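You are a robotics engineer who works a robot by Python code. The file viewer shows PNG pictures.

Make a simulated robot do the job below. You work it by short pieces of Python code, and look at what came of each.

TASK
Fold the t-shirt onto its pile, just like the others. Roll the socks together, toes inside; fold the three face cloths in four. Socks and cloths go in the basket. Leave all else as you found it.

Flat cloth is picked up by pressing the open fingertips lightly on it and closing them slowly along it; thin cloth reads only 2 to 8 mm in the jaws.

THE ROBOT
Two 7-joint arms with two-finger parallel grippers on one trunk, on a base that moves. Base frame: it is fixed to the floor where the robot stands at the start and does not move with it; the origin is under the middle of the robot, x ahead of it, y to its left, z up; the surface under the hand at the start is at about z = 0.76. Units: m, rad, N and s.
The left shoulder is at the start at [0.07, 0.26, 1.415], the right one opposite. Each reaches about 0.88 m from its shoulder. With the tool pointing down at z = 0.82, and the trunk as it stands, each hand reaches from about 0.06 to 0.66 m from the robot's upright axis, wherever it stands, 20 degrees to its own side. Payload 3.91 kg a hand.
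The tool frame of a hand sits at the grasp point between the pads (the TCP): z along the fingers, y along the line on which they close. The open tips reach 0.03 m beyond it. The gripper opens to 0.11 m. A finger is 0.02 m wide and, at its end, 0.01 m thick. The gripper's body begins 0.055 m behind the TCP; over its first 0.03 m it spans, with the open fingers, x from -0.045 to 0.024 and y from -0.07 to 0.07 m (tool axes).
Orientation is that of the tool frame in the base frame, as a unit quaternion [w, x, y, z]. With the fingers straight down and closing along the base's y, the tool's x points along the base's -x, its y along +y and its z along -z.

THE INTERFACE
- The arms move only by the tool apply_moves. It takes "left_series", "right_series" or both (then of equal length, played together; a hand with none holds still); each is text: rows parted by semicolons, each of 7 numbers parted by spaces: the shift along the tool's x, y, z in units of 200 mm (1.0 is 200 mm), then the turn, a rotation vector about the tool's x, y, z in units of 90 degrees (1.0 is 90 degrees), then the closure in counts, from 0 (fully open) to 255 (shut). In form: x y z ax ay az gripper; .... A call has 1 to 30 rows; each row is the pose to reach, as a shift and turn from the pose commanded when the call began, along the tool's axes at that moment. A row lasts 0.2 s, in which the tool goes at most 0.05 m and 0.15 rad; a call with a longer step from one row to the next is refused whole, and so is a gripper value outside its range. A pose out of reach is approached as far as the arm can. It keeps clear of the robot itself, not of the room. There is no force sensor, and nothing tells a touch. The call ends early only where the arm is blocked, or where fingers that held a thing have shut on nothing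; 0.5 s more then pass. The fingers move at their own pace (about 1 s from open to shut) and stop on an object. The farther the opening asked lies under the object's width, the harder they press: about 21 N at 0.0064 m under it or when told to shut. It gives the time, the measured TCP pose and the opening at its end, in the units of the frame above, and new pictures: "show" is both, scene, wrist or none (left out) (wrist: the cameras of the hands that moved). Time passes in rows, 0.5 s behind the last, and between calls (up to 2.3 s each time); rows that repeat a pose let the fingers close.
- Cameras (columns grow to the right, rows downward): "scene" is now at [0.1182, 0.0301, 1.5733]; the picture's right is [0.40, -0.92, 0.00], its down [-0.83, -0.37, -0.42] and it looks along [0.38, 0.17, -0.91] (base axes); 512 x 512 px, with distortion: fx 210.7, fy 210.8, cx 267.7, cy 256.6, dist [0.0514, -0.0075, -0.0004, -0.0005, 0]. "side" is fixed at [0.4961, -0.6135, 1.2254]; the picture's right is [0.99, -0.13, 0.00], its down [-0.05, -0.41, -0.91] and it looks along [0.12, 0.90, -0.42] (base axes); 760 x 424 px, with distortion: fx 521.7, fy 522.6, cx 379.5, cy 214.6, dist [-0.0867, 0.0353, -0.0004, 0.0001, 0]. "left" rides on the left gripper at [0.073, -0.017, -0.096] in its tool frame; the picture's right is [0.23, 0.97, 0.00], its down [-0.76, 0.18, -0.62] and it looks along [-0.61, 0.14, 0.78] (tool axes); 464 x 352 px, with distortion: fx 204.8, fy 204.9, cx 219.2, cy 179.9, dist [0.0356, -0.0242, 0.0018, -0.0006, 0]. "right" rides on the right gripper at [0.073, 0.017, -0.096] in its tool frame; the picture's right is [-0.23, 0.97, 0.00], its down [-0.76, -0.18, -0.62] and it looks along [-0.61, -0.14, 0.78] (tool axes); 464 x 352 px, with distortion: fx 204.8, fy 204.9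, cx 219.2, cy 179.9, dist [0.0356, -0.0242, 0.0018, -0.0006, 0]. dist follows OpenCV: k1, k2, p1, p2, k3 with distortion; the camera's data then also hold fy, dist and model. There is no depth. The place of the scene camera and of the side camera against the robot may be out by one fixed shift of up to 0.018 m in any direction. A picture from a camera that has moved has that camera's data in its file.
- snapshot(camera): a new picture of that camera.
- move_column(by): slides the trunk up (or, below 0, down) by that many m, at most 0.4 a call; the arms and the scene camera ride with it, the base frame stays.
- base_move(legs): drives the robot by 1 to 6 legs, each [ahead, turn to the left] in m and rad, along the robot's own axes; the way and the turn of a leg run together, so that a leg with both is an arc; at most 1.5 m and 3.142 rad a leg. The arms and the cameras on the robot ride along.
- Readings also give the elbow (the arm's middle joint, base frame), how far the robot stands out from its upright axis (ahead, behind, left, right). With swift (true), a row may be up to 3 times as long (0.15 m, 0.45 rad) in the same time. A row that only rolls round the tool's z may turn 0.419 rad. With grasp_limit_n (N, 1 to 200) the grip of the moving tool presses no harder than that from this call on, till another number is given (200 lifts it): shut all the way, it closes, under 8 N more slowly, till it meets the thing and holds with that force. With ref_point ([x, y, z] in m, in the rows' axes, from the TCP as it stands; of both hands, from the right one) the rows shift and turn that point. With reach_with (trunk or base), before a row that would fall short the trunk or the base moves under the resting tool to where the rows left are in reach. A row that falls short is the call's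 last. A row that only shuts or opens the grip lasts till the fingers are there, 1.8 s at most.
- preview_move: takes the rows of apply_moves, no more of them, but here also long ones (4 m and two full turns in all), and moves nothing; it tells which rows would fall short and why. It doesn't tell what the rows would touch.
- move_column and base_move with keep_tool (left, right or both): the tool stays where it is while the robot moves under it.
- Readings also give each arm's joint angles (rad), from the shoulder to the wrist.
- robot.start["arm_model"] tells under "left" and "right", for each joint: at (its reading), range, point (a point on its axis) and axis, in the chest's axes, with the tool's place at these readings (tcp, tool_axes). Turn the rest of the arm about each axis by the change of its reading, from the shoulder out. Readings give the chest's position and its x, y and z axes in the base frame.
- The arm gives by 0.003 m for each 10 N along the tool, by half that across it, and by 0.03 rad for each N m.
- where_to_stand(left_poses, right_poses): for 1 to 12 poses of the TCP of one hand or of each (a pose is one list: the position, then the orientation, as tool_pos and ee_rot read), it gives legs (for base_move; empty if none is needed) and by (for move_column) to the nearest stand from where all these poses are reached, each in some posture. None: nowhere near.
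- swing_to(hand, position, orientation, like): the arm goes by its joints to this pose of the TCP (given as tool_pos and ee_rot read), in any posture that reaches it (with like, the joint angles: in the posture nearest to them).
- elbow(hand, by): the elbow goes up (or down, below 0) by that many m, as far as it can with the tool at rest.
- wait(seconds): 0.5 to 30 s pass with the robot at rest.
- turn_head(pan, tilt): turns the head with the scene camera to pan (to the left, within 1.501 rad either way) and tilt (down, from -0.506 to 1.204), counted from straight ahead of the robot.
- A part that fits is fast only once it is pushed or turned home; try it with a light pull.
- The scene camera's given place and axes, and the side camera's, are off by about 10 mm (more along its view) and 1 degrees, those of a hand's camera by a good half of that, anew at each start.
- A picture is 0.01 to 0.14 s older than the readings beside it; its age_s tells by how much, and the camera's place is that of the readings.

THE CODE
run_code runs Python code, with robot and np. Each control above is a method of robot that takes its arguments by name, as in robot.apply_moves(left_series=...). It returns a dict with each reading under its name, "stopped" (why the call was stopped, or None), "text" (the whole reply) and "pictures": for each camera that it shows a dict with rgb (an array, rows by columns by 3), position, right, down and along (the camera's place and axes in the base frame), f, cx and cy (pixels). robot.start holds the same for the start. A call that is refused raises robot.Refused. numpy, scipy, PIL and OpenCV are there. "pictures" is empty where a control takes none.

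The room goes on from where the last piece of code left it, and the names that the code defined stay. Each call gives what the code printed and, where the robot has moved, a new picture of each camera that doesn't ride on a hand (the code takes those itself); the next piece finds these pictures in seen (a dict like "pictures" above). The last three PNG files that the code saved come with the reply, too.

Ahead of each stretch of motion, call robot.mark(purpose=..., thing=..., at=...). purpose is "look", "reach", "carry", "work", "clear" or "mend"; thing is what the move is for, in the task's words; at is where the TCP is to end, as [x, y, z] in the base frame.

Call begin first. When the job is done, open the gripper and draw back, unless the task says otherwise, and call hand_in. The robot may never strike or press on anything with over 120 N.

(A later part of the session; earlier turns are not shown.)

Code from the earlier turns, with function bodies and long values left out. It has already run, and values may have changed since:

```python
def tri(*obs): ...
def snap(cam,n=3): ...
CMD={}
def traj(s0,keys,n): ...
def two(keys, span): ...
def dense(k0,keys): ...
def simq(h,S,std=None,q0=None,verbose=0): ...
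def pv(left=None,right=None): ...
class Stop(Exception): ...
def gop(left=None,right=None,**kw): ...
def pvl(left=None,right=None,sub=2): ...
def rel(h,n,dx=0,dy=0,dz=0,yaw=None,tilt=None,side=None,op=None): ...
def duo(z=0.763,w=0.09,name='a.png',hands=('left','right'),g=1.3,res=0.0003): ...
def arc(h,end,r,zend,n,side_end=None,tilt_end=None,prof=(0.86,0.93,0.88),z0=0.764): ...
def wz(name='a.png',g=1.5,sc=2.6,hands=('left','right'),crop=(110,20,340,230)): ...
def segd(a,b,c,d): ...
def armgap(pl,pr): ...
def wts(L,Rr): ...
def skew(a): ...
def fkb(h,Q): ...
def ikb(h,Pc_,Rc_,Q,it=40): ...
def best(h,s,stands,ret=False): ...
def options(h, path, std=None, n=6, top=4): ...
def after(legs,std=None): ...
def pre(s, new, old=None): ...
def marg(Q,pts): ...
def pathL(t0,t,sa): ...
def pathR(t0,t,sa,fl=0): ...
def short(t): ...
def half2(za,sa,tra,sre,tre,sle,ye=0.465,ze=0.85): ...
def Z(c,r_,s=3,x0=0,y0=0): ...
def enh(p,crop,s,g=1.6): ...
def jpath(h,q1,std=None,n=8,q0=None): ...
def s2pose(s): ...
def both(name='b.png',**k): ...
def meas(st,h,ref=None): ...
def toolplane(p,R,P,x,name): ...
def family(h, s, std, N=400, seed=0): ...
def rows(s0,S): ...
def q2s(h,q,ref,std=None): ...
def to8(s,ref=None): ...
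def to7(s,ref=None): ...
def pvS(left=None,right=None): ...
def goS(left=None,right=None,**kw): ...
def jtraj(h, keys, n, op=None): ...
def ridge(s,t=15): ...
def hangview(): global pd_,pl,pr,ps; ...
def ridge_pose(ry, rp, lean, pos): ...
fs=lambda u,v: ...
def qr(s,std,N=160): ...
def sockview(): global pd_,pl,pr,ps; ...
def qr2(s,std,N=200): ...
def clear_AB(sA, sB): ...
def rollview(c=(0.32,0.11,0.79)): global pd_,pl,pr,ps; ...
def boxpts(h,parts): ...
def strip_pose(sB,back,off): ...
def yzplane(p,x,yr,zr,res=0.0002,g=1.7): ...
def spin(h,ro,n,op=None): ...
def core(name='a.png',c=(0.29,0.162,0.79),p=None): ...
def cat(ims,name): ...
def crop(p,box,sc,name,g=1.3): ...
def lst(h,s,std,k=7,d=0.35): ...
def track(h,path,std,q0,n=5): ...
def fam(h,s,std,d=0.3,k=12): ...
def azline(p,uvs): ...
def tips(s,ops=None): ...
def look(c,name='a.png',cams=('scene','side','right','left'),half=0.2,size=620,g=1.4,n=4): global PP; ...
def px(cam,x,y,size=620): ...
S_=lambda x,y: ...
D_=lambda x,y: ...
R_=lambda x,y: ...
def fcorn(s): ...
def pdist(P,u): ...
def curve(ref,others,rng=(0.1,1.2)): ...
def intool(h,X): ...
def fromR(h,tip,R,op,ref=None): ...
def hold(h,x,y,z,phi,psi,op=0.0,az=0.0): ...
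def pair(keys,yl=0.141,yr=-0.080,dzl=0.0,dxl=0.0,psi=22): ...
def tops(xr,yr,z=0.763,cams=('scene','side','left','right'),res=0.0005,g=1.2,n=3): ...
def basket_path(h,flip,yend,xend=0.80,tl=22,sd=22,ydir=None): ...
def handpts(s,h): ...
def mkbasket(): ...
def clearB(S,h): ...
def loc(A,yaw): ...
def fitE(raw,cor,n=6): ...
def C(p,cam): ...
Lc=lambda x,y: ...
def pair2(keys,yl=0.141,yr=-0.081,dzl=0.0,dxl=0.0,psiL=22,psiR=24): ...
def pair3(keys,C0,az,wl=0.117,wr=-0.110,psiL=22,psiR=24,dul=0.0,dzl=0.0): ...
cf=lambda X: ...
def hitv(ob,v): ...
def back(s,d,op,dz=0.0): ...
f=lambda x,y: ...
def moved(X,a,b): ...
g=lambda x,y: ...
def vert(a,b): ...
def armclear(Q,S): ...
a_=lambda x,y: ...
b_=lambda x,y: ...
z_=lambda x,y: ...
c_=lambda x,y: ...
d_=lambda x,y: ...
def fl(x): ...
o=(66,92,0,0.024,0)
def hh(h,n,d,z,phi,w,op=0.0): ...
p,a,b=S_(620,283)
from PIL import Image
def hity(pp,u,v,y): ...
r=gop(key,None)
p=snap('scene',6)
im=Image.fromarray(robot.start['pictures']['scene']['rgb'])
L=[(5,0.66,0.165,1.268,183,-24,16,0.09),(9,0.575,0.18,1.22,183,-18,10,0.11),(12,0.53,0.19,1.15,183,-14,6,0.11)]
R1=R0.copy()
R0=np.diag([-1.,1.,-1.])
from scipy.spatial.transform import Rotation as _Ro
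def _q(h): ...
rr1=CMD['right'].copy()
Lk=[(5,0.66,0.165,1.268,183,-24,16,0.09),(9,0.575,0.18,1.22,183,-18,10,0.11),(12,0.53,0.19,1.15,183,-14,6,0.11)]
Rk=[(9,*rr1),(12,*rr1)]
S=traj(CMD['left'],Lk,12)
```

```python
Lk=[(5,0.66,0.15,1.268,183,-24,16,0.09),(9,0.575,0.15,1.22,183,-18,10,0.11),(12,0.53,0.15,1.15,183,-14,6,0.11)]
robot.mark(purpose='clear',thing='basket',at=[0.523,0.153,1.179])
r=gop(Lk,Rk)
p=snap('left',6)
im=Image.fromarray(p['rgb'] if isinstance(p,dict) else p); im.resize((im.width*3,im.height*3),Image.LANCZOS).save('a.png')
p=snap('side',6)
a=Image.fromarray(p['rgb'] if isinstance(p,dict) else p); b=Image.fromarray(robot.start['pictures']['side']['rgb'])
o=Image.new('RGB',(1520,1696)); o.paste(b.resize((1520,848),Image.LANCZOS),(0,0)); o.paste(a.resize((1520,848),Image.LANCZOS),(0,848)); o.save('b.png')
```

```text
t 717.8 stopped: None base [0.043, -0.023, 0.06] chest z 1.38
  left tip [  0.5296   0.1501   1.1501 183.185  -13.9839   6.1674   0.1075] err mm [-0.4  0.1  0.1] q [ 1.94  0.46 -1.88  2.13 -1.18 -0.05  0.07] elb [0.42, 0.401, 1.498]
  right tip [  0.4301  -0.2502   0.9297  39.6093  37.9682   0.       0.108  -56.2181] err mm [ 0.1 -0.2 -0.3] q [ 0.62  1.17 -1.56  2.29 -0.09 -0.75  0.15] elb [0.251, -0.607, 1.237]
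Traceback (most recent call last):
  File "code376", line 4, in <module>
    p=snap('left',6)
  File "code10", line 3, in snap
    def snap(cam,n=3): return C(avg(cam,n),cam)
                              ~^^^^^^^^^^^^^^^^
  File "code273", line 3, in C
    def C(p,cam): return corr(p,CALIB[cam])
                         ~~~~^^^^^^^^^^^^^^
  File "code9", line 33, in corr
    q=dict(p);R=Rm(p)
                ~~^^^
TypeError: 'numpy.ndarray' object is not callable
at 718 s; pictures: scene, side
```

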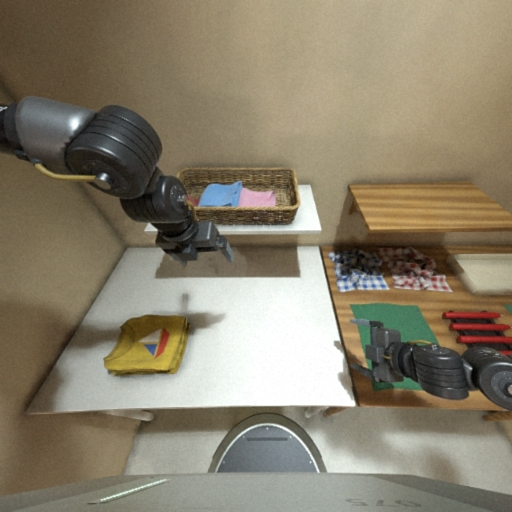

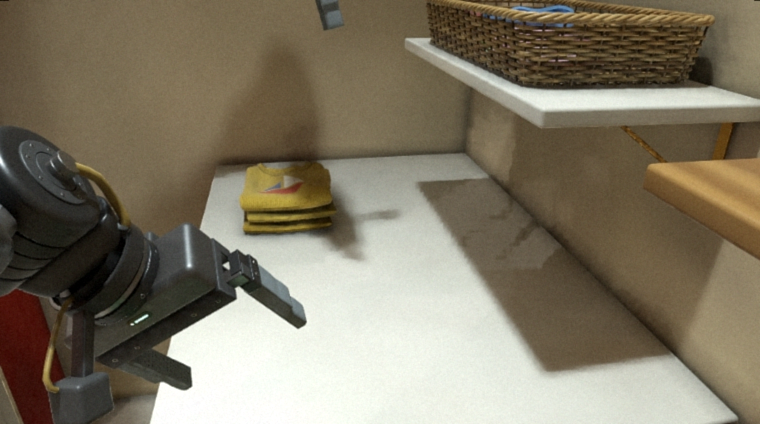

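```python
def raw(cam,n=5):
    return np.mean([robot.snapshot(camera=cam)['pictures'][cam]['rgb'].astype(float) for _ in range(n)],0).astype(np.uint8)
im=Image.fromarray(raw('left')); im.resize((im.width*3,im.height*3),Image.LANCZOS).save('a.png')
a=Image.fromarray(raw('side')); b=Image.fromarray(robot.start['pictures']['side']['rgb'])
o=Image.new('RGB',(1520,1696)); o.paste(b.resize((1520,848),Image.LANCZOS),(0,0)); o.paste(a.resize((1520,848),Image.LANCZOS),(0,848)); o.save('b.png')
im=Image.fromarray(raw('scene')); im.resize((im.width*3,im.height*3),Image.LANCZOS).save('c.png')
```

```text
at 718 s; pictures: a.png, b.png, c.png
```

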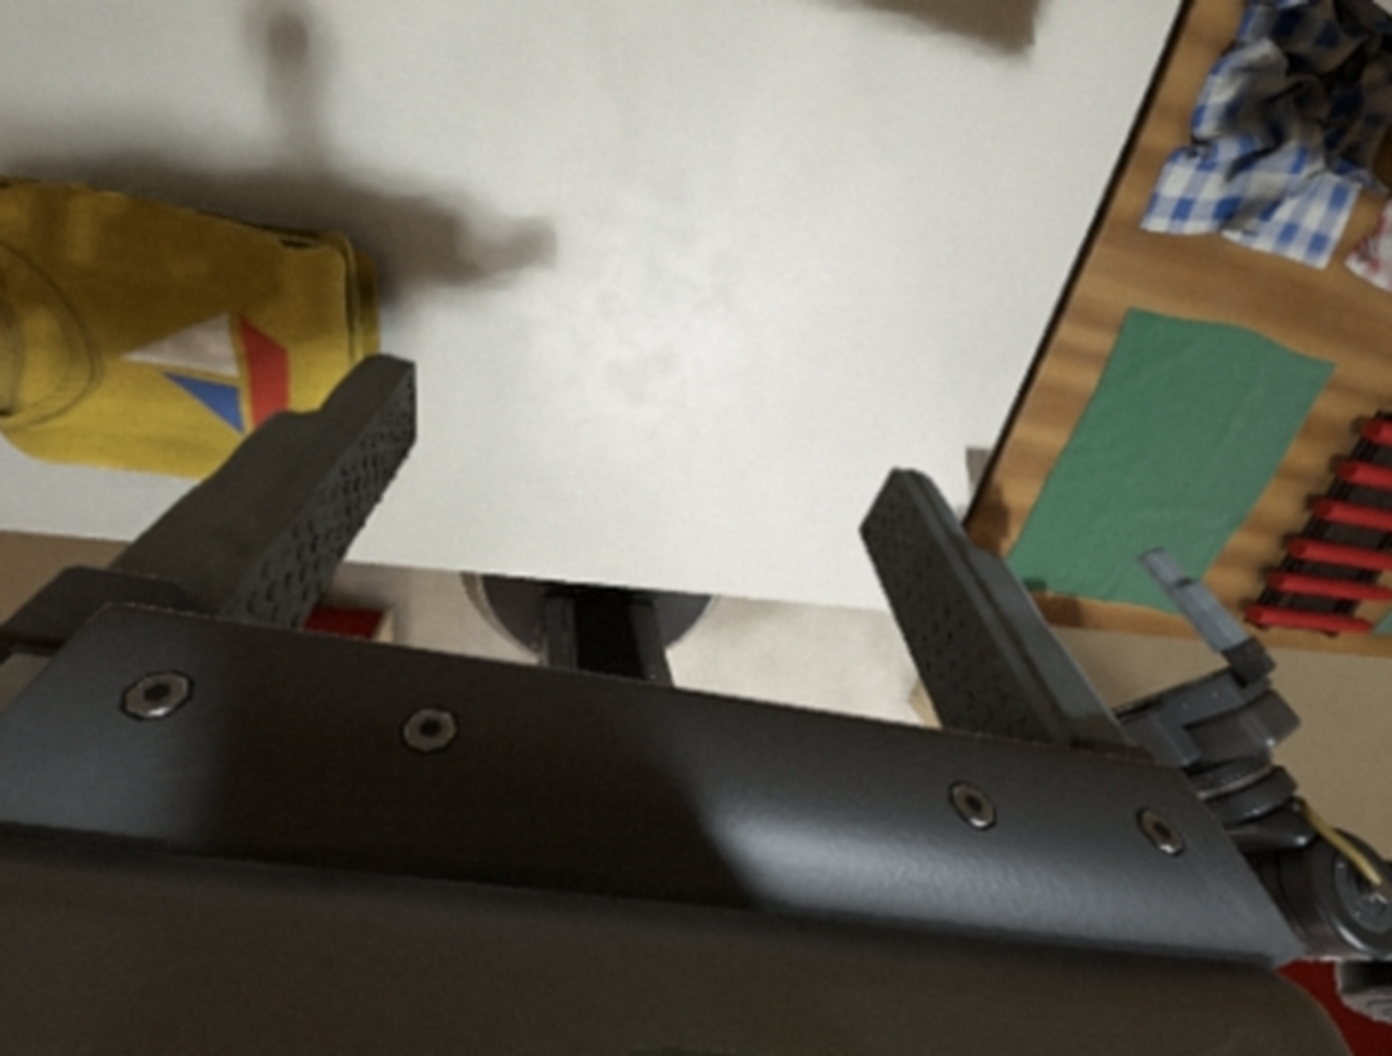

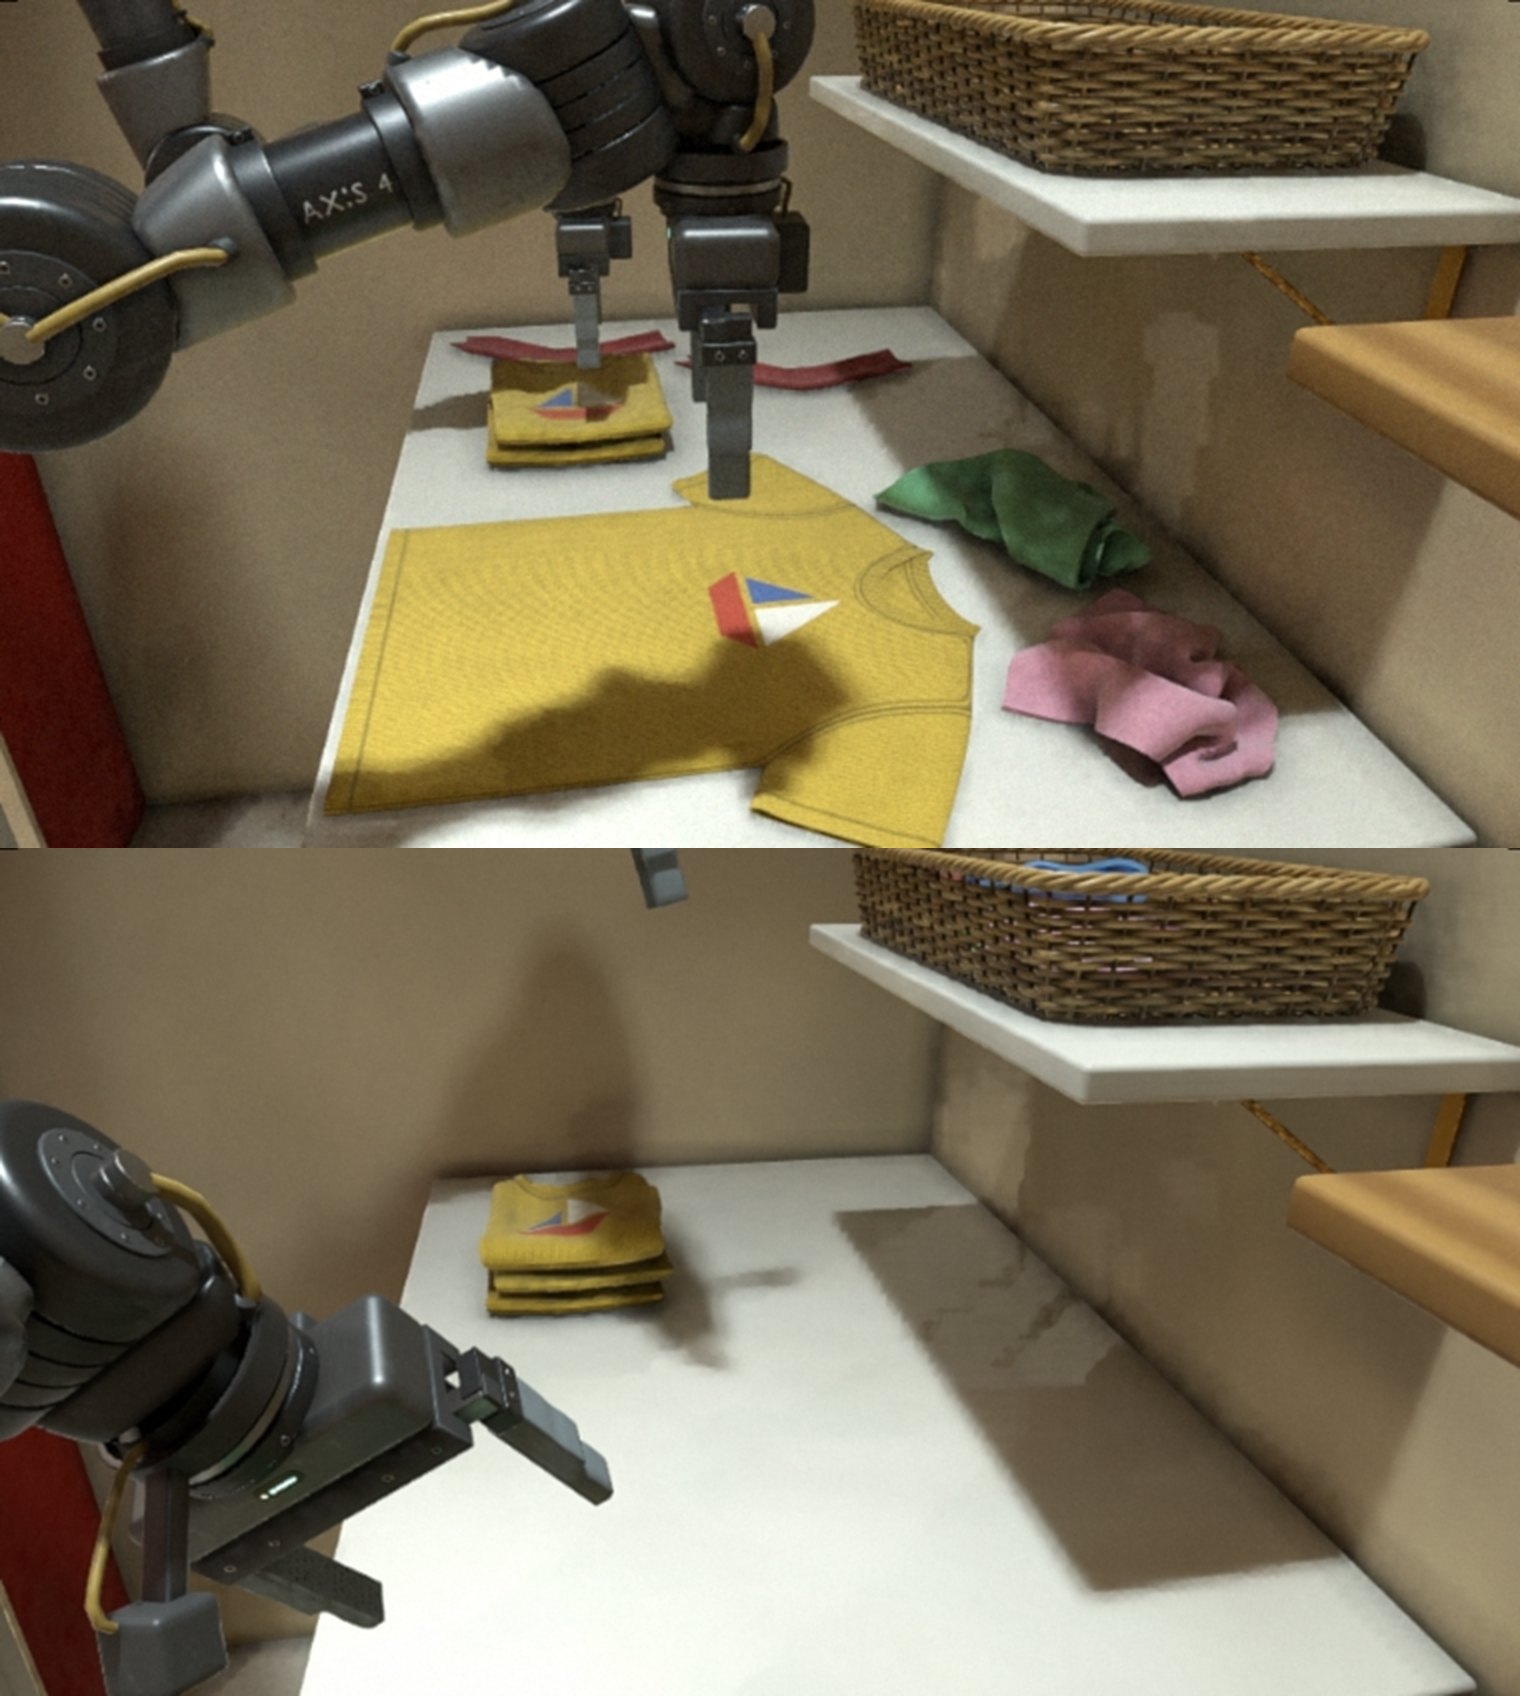

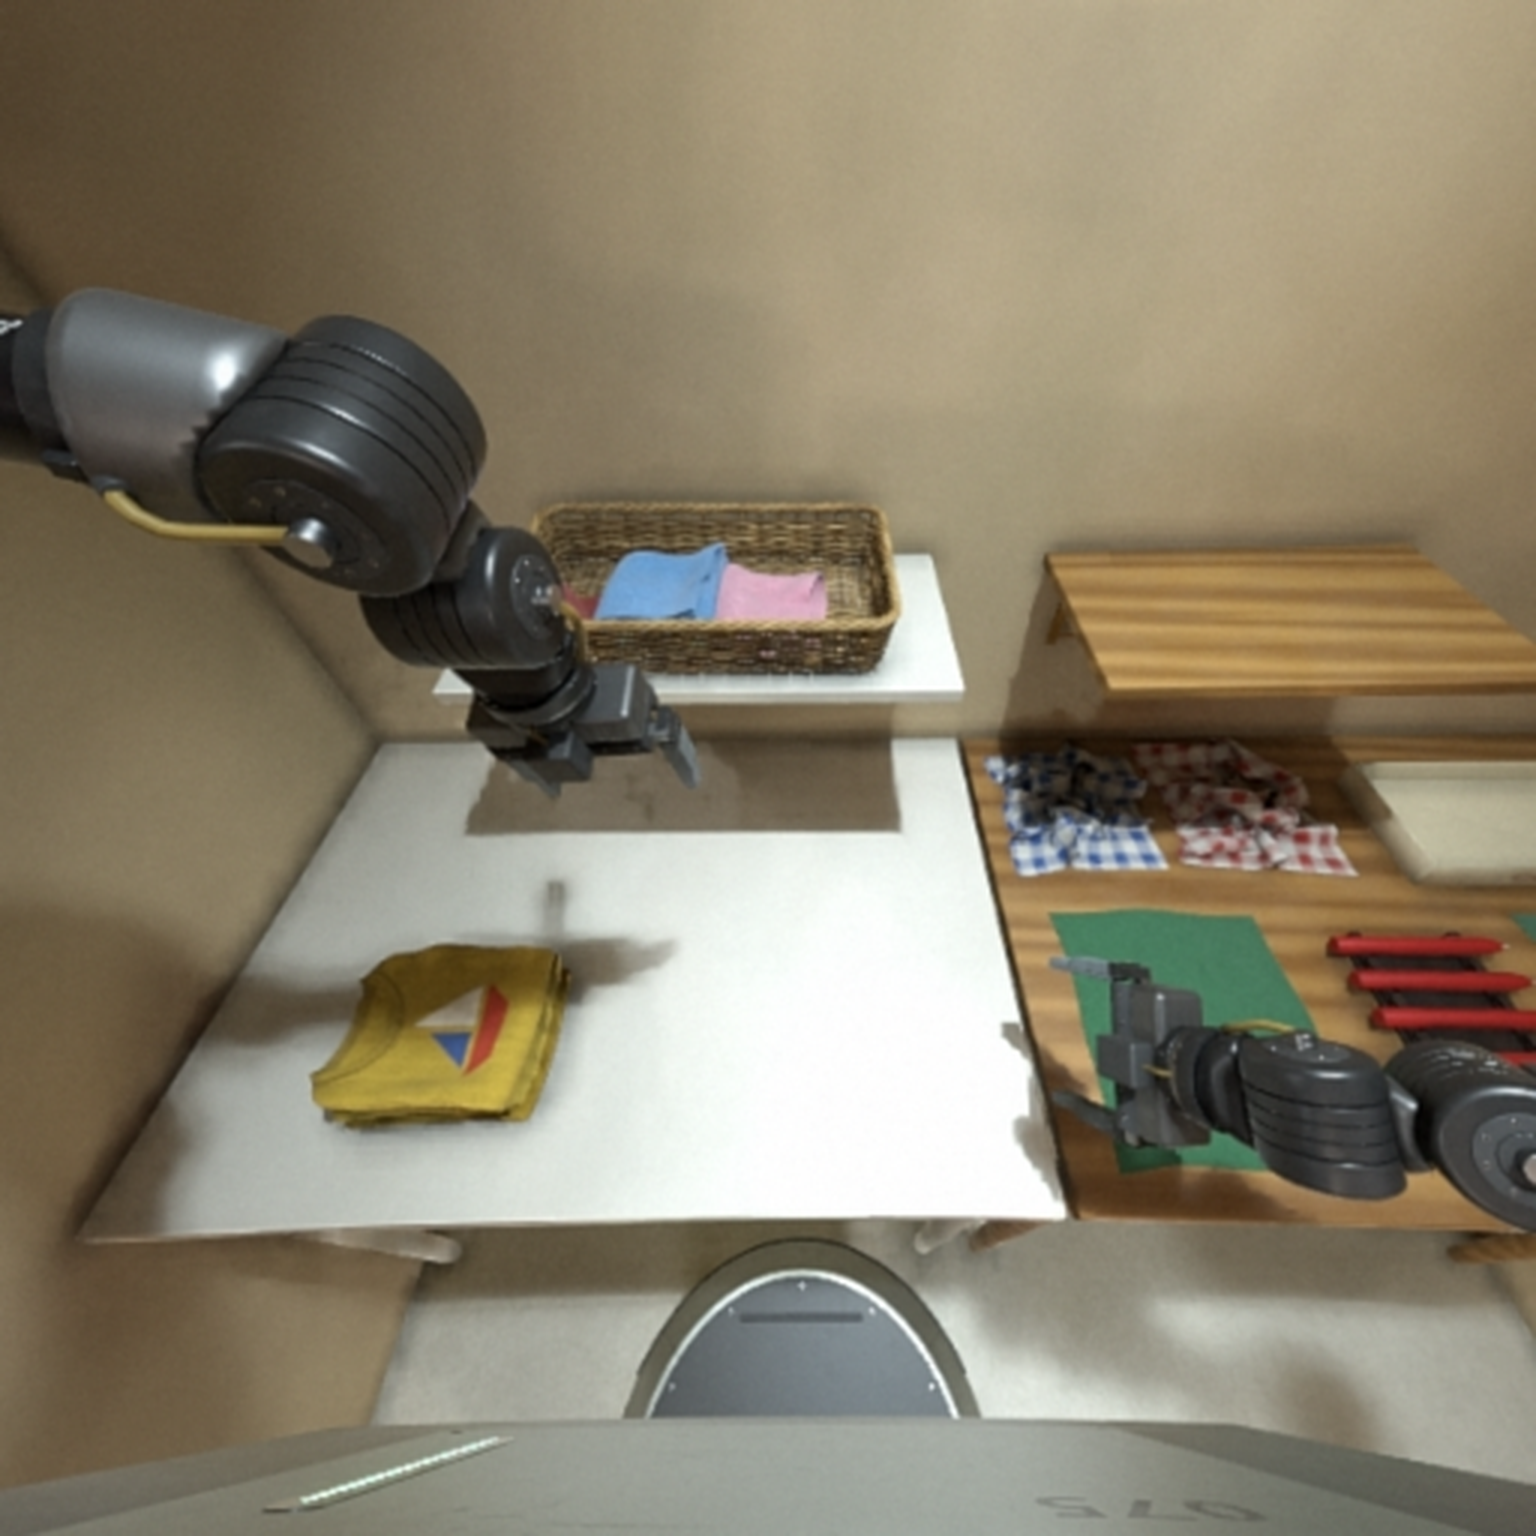

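Request:
hand_in()

```text
Handed in.
```

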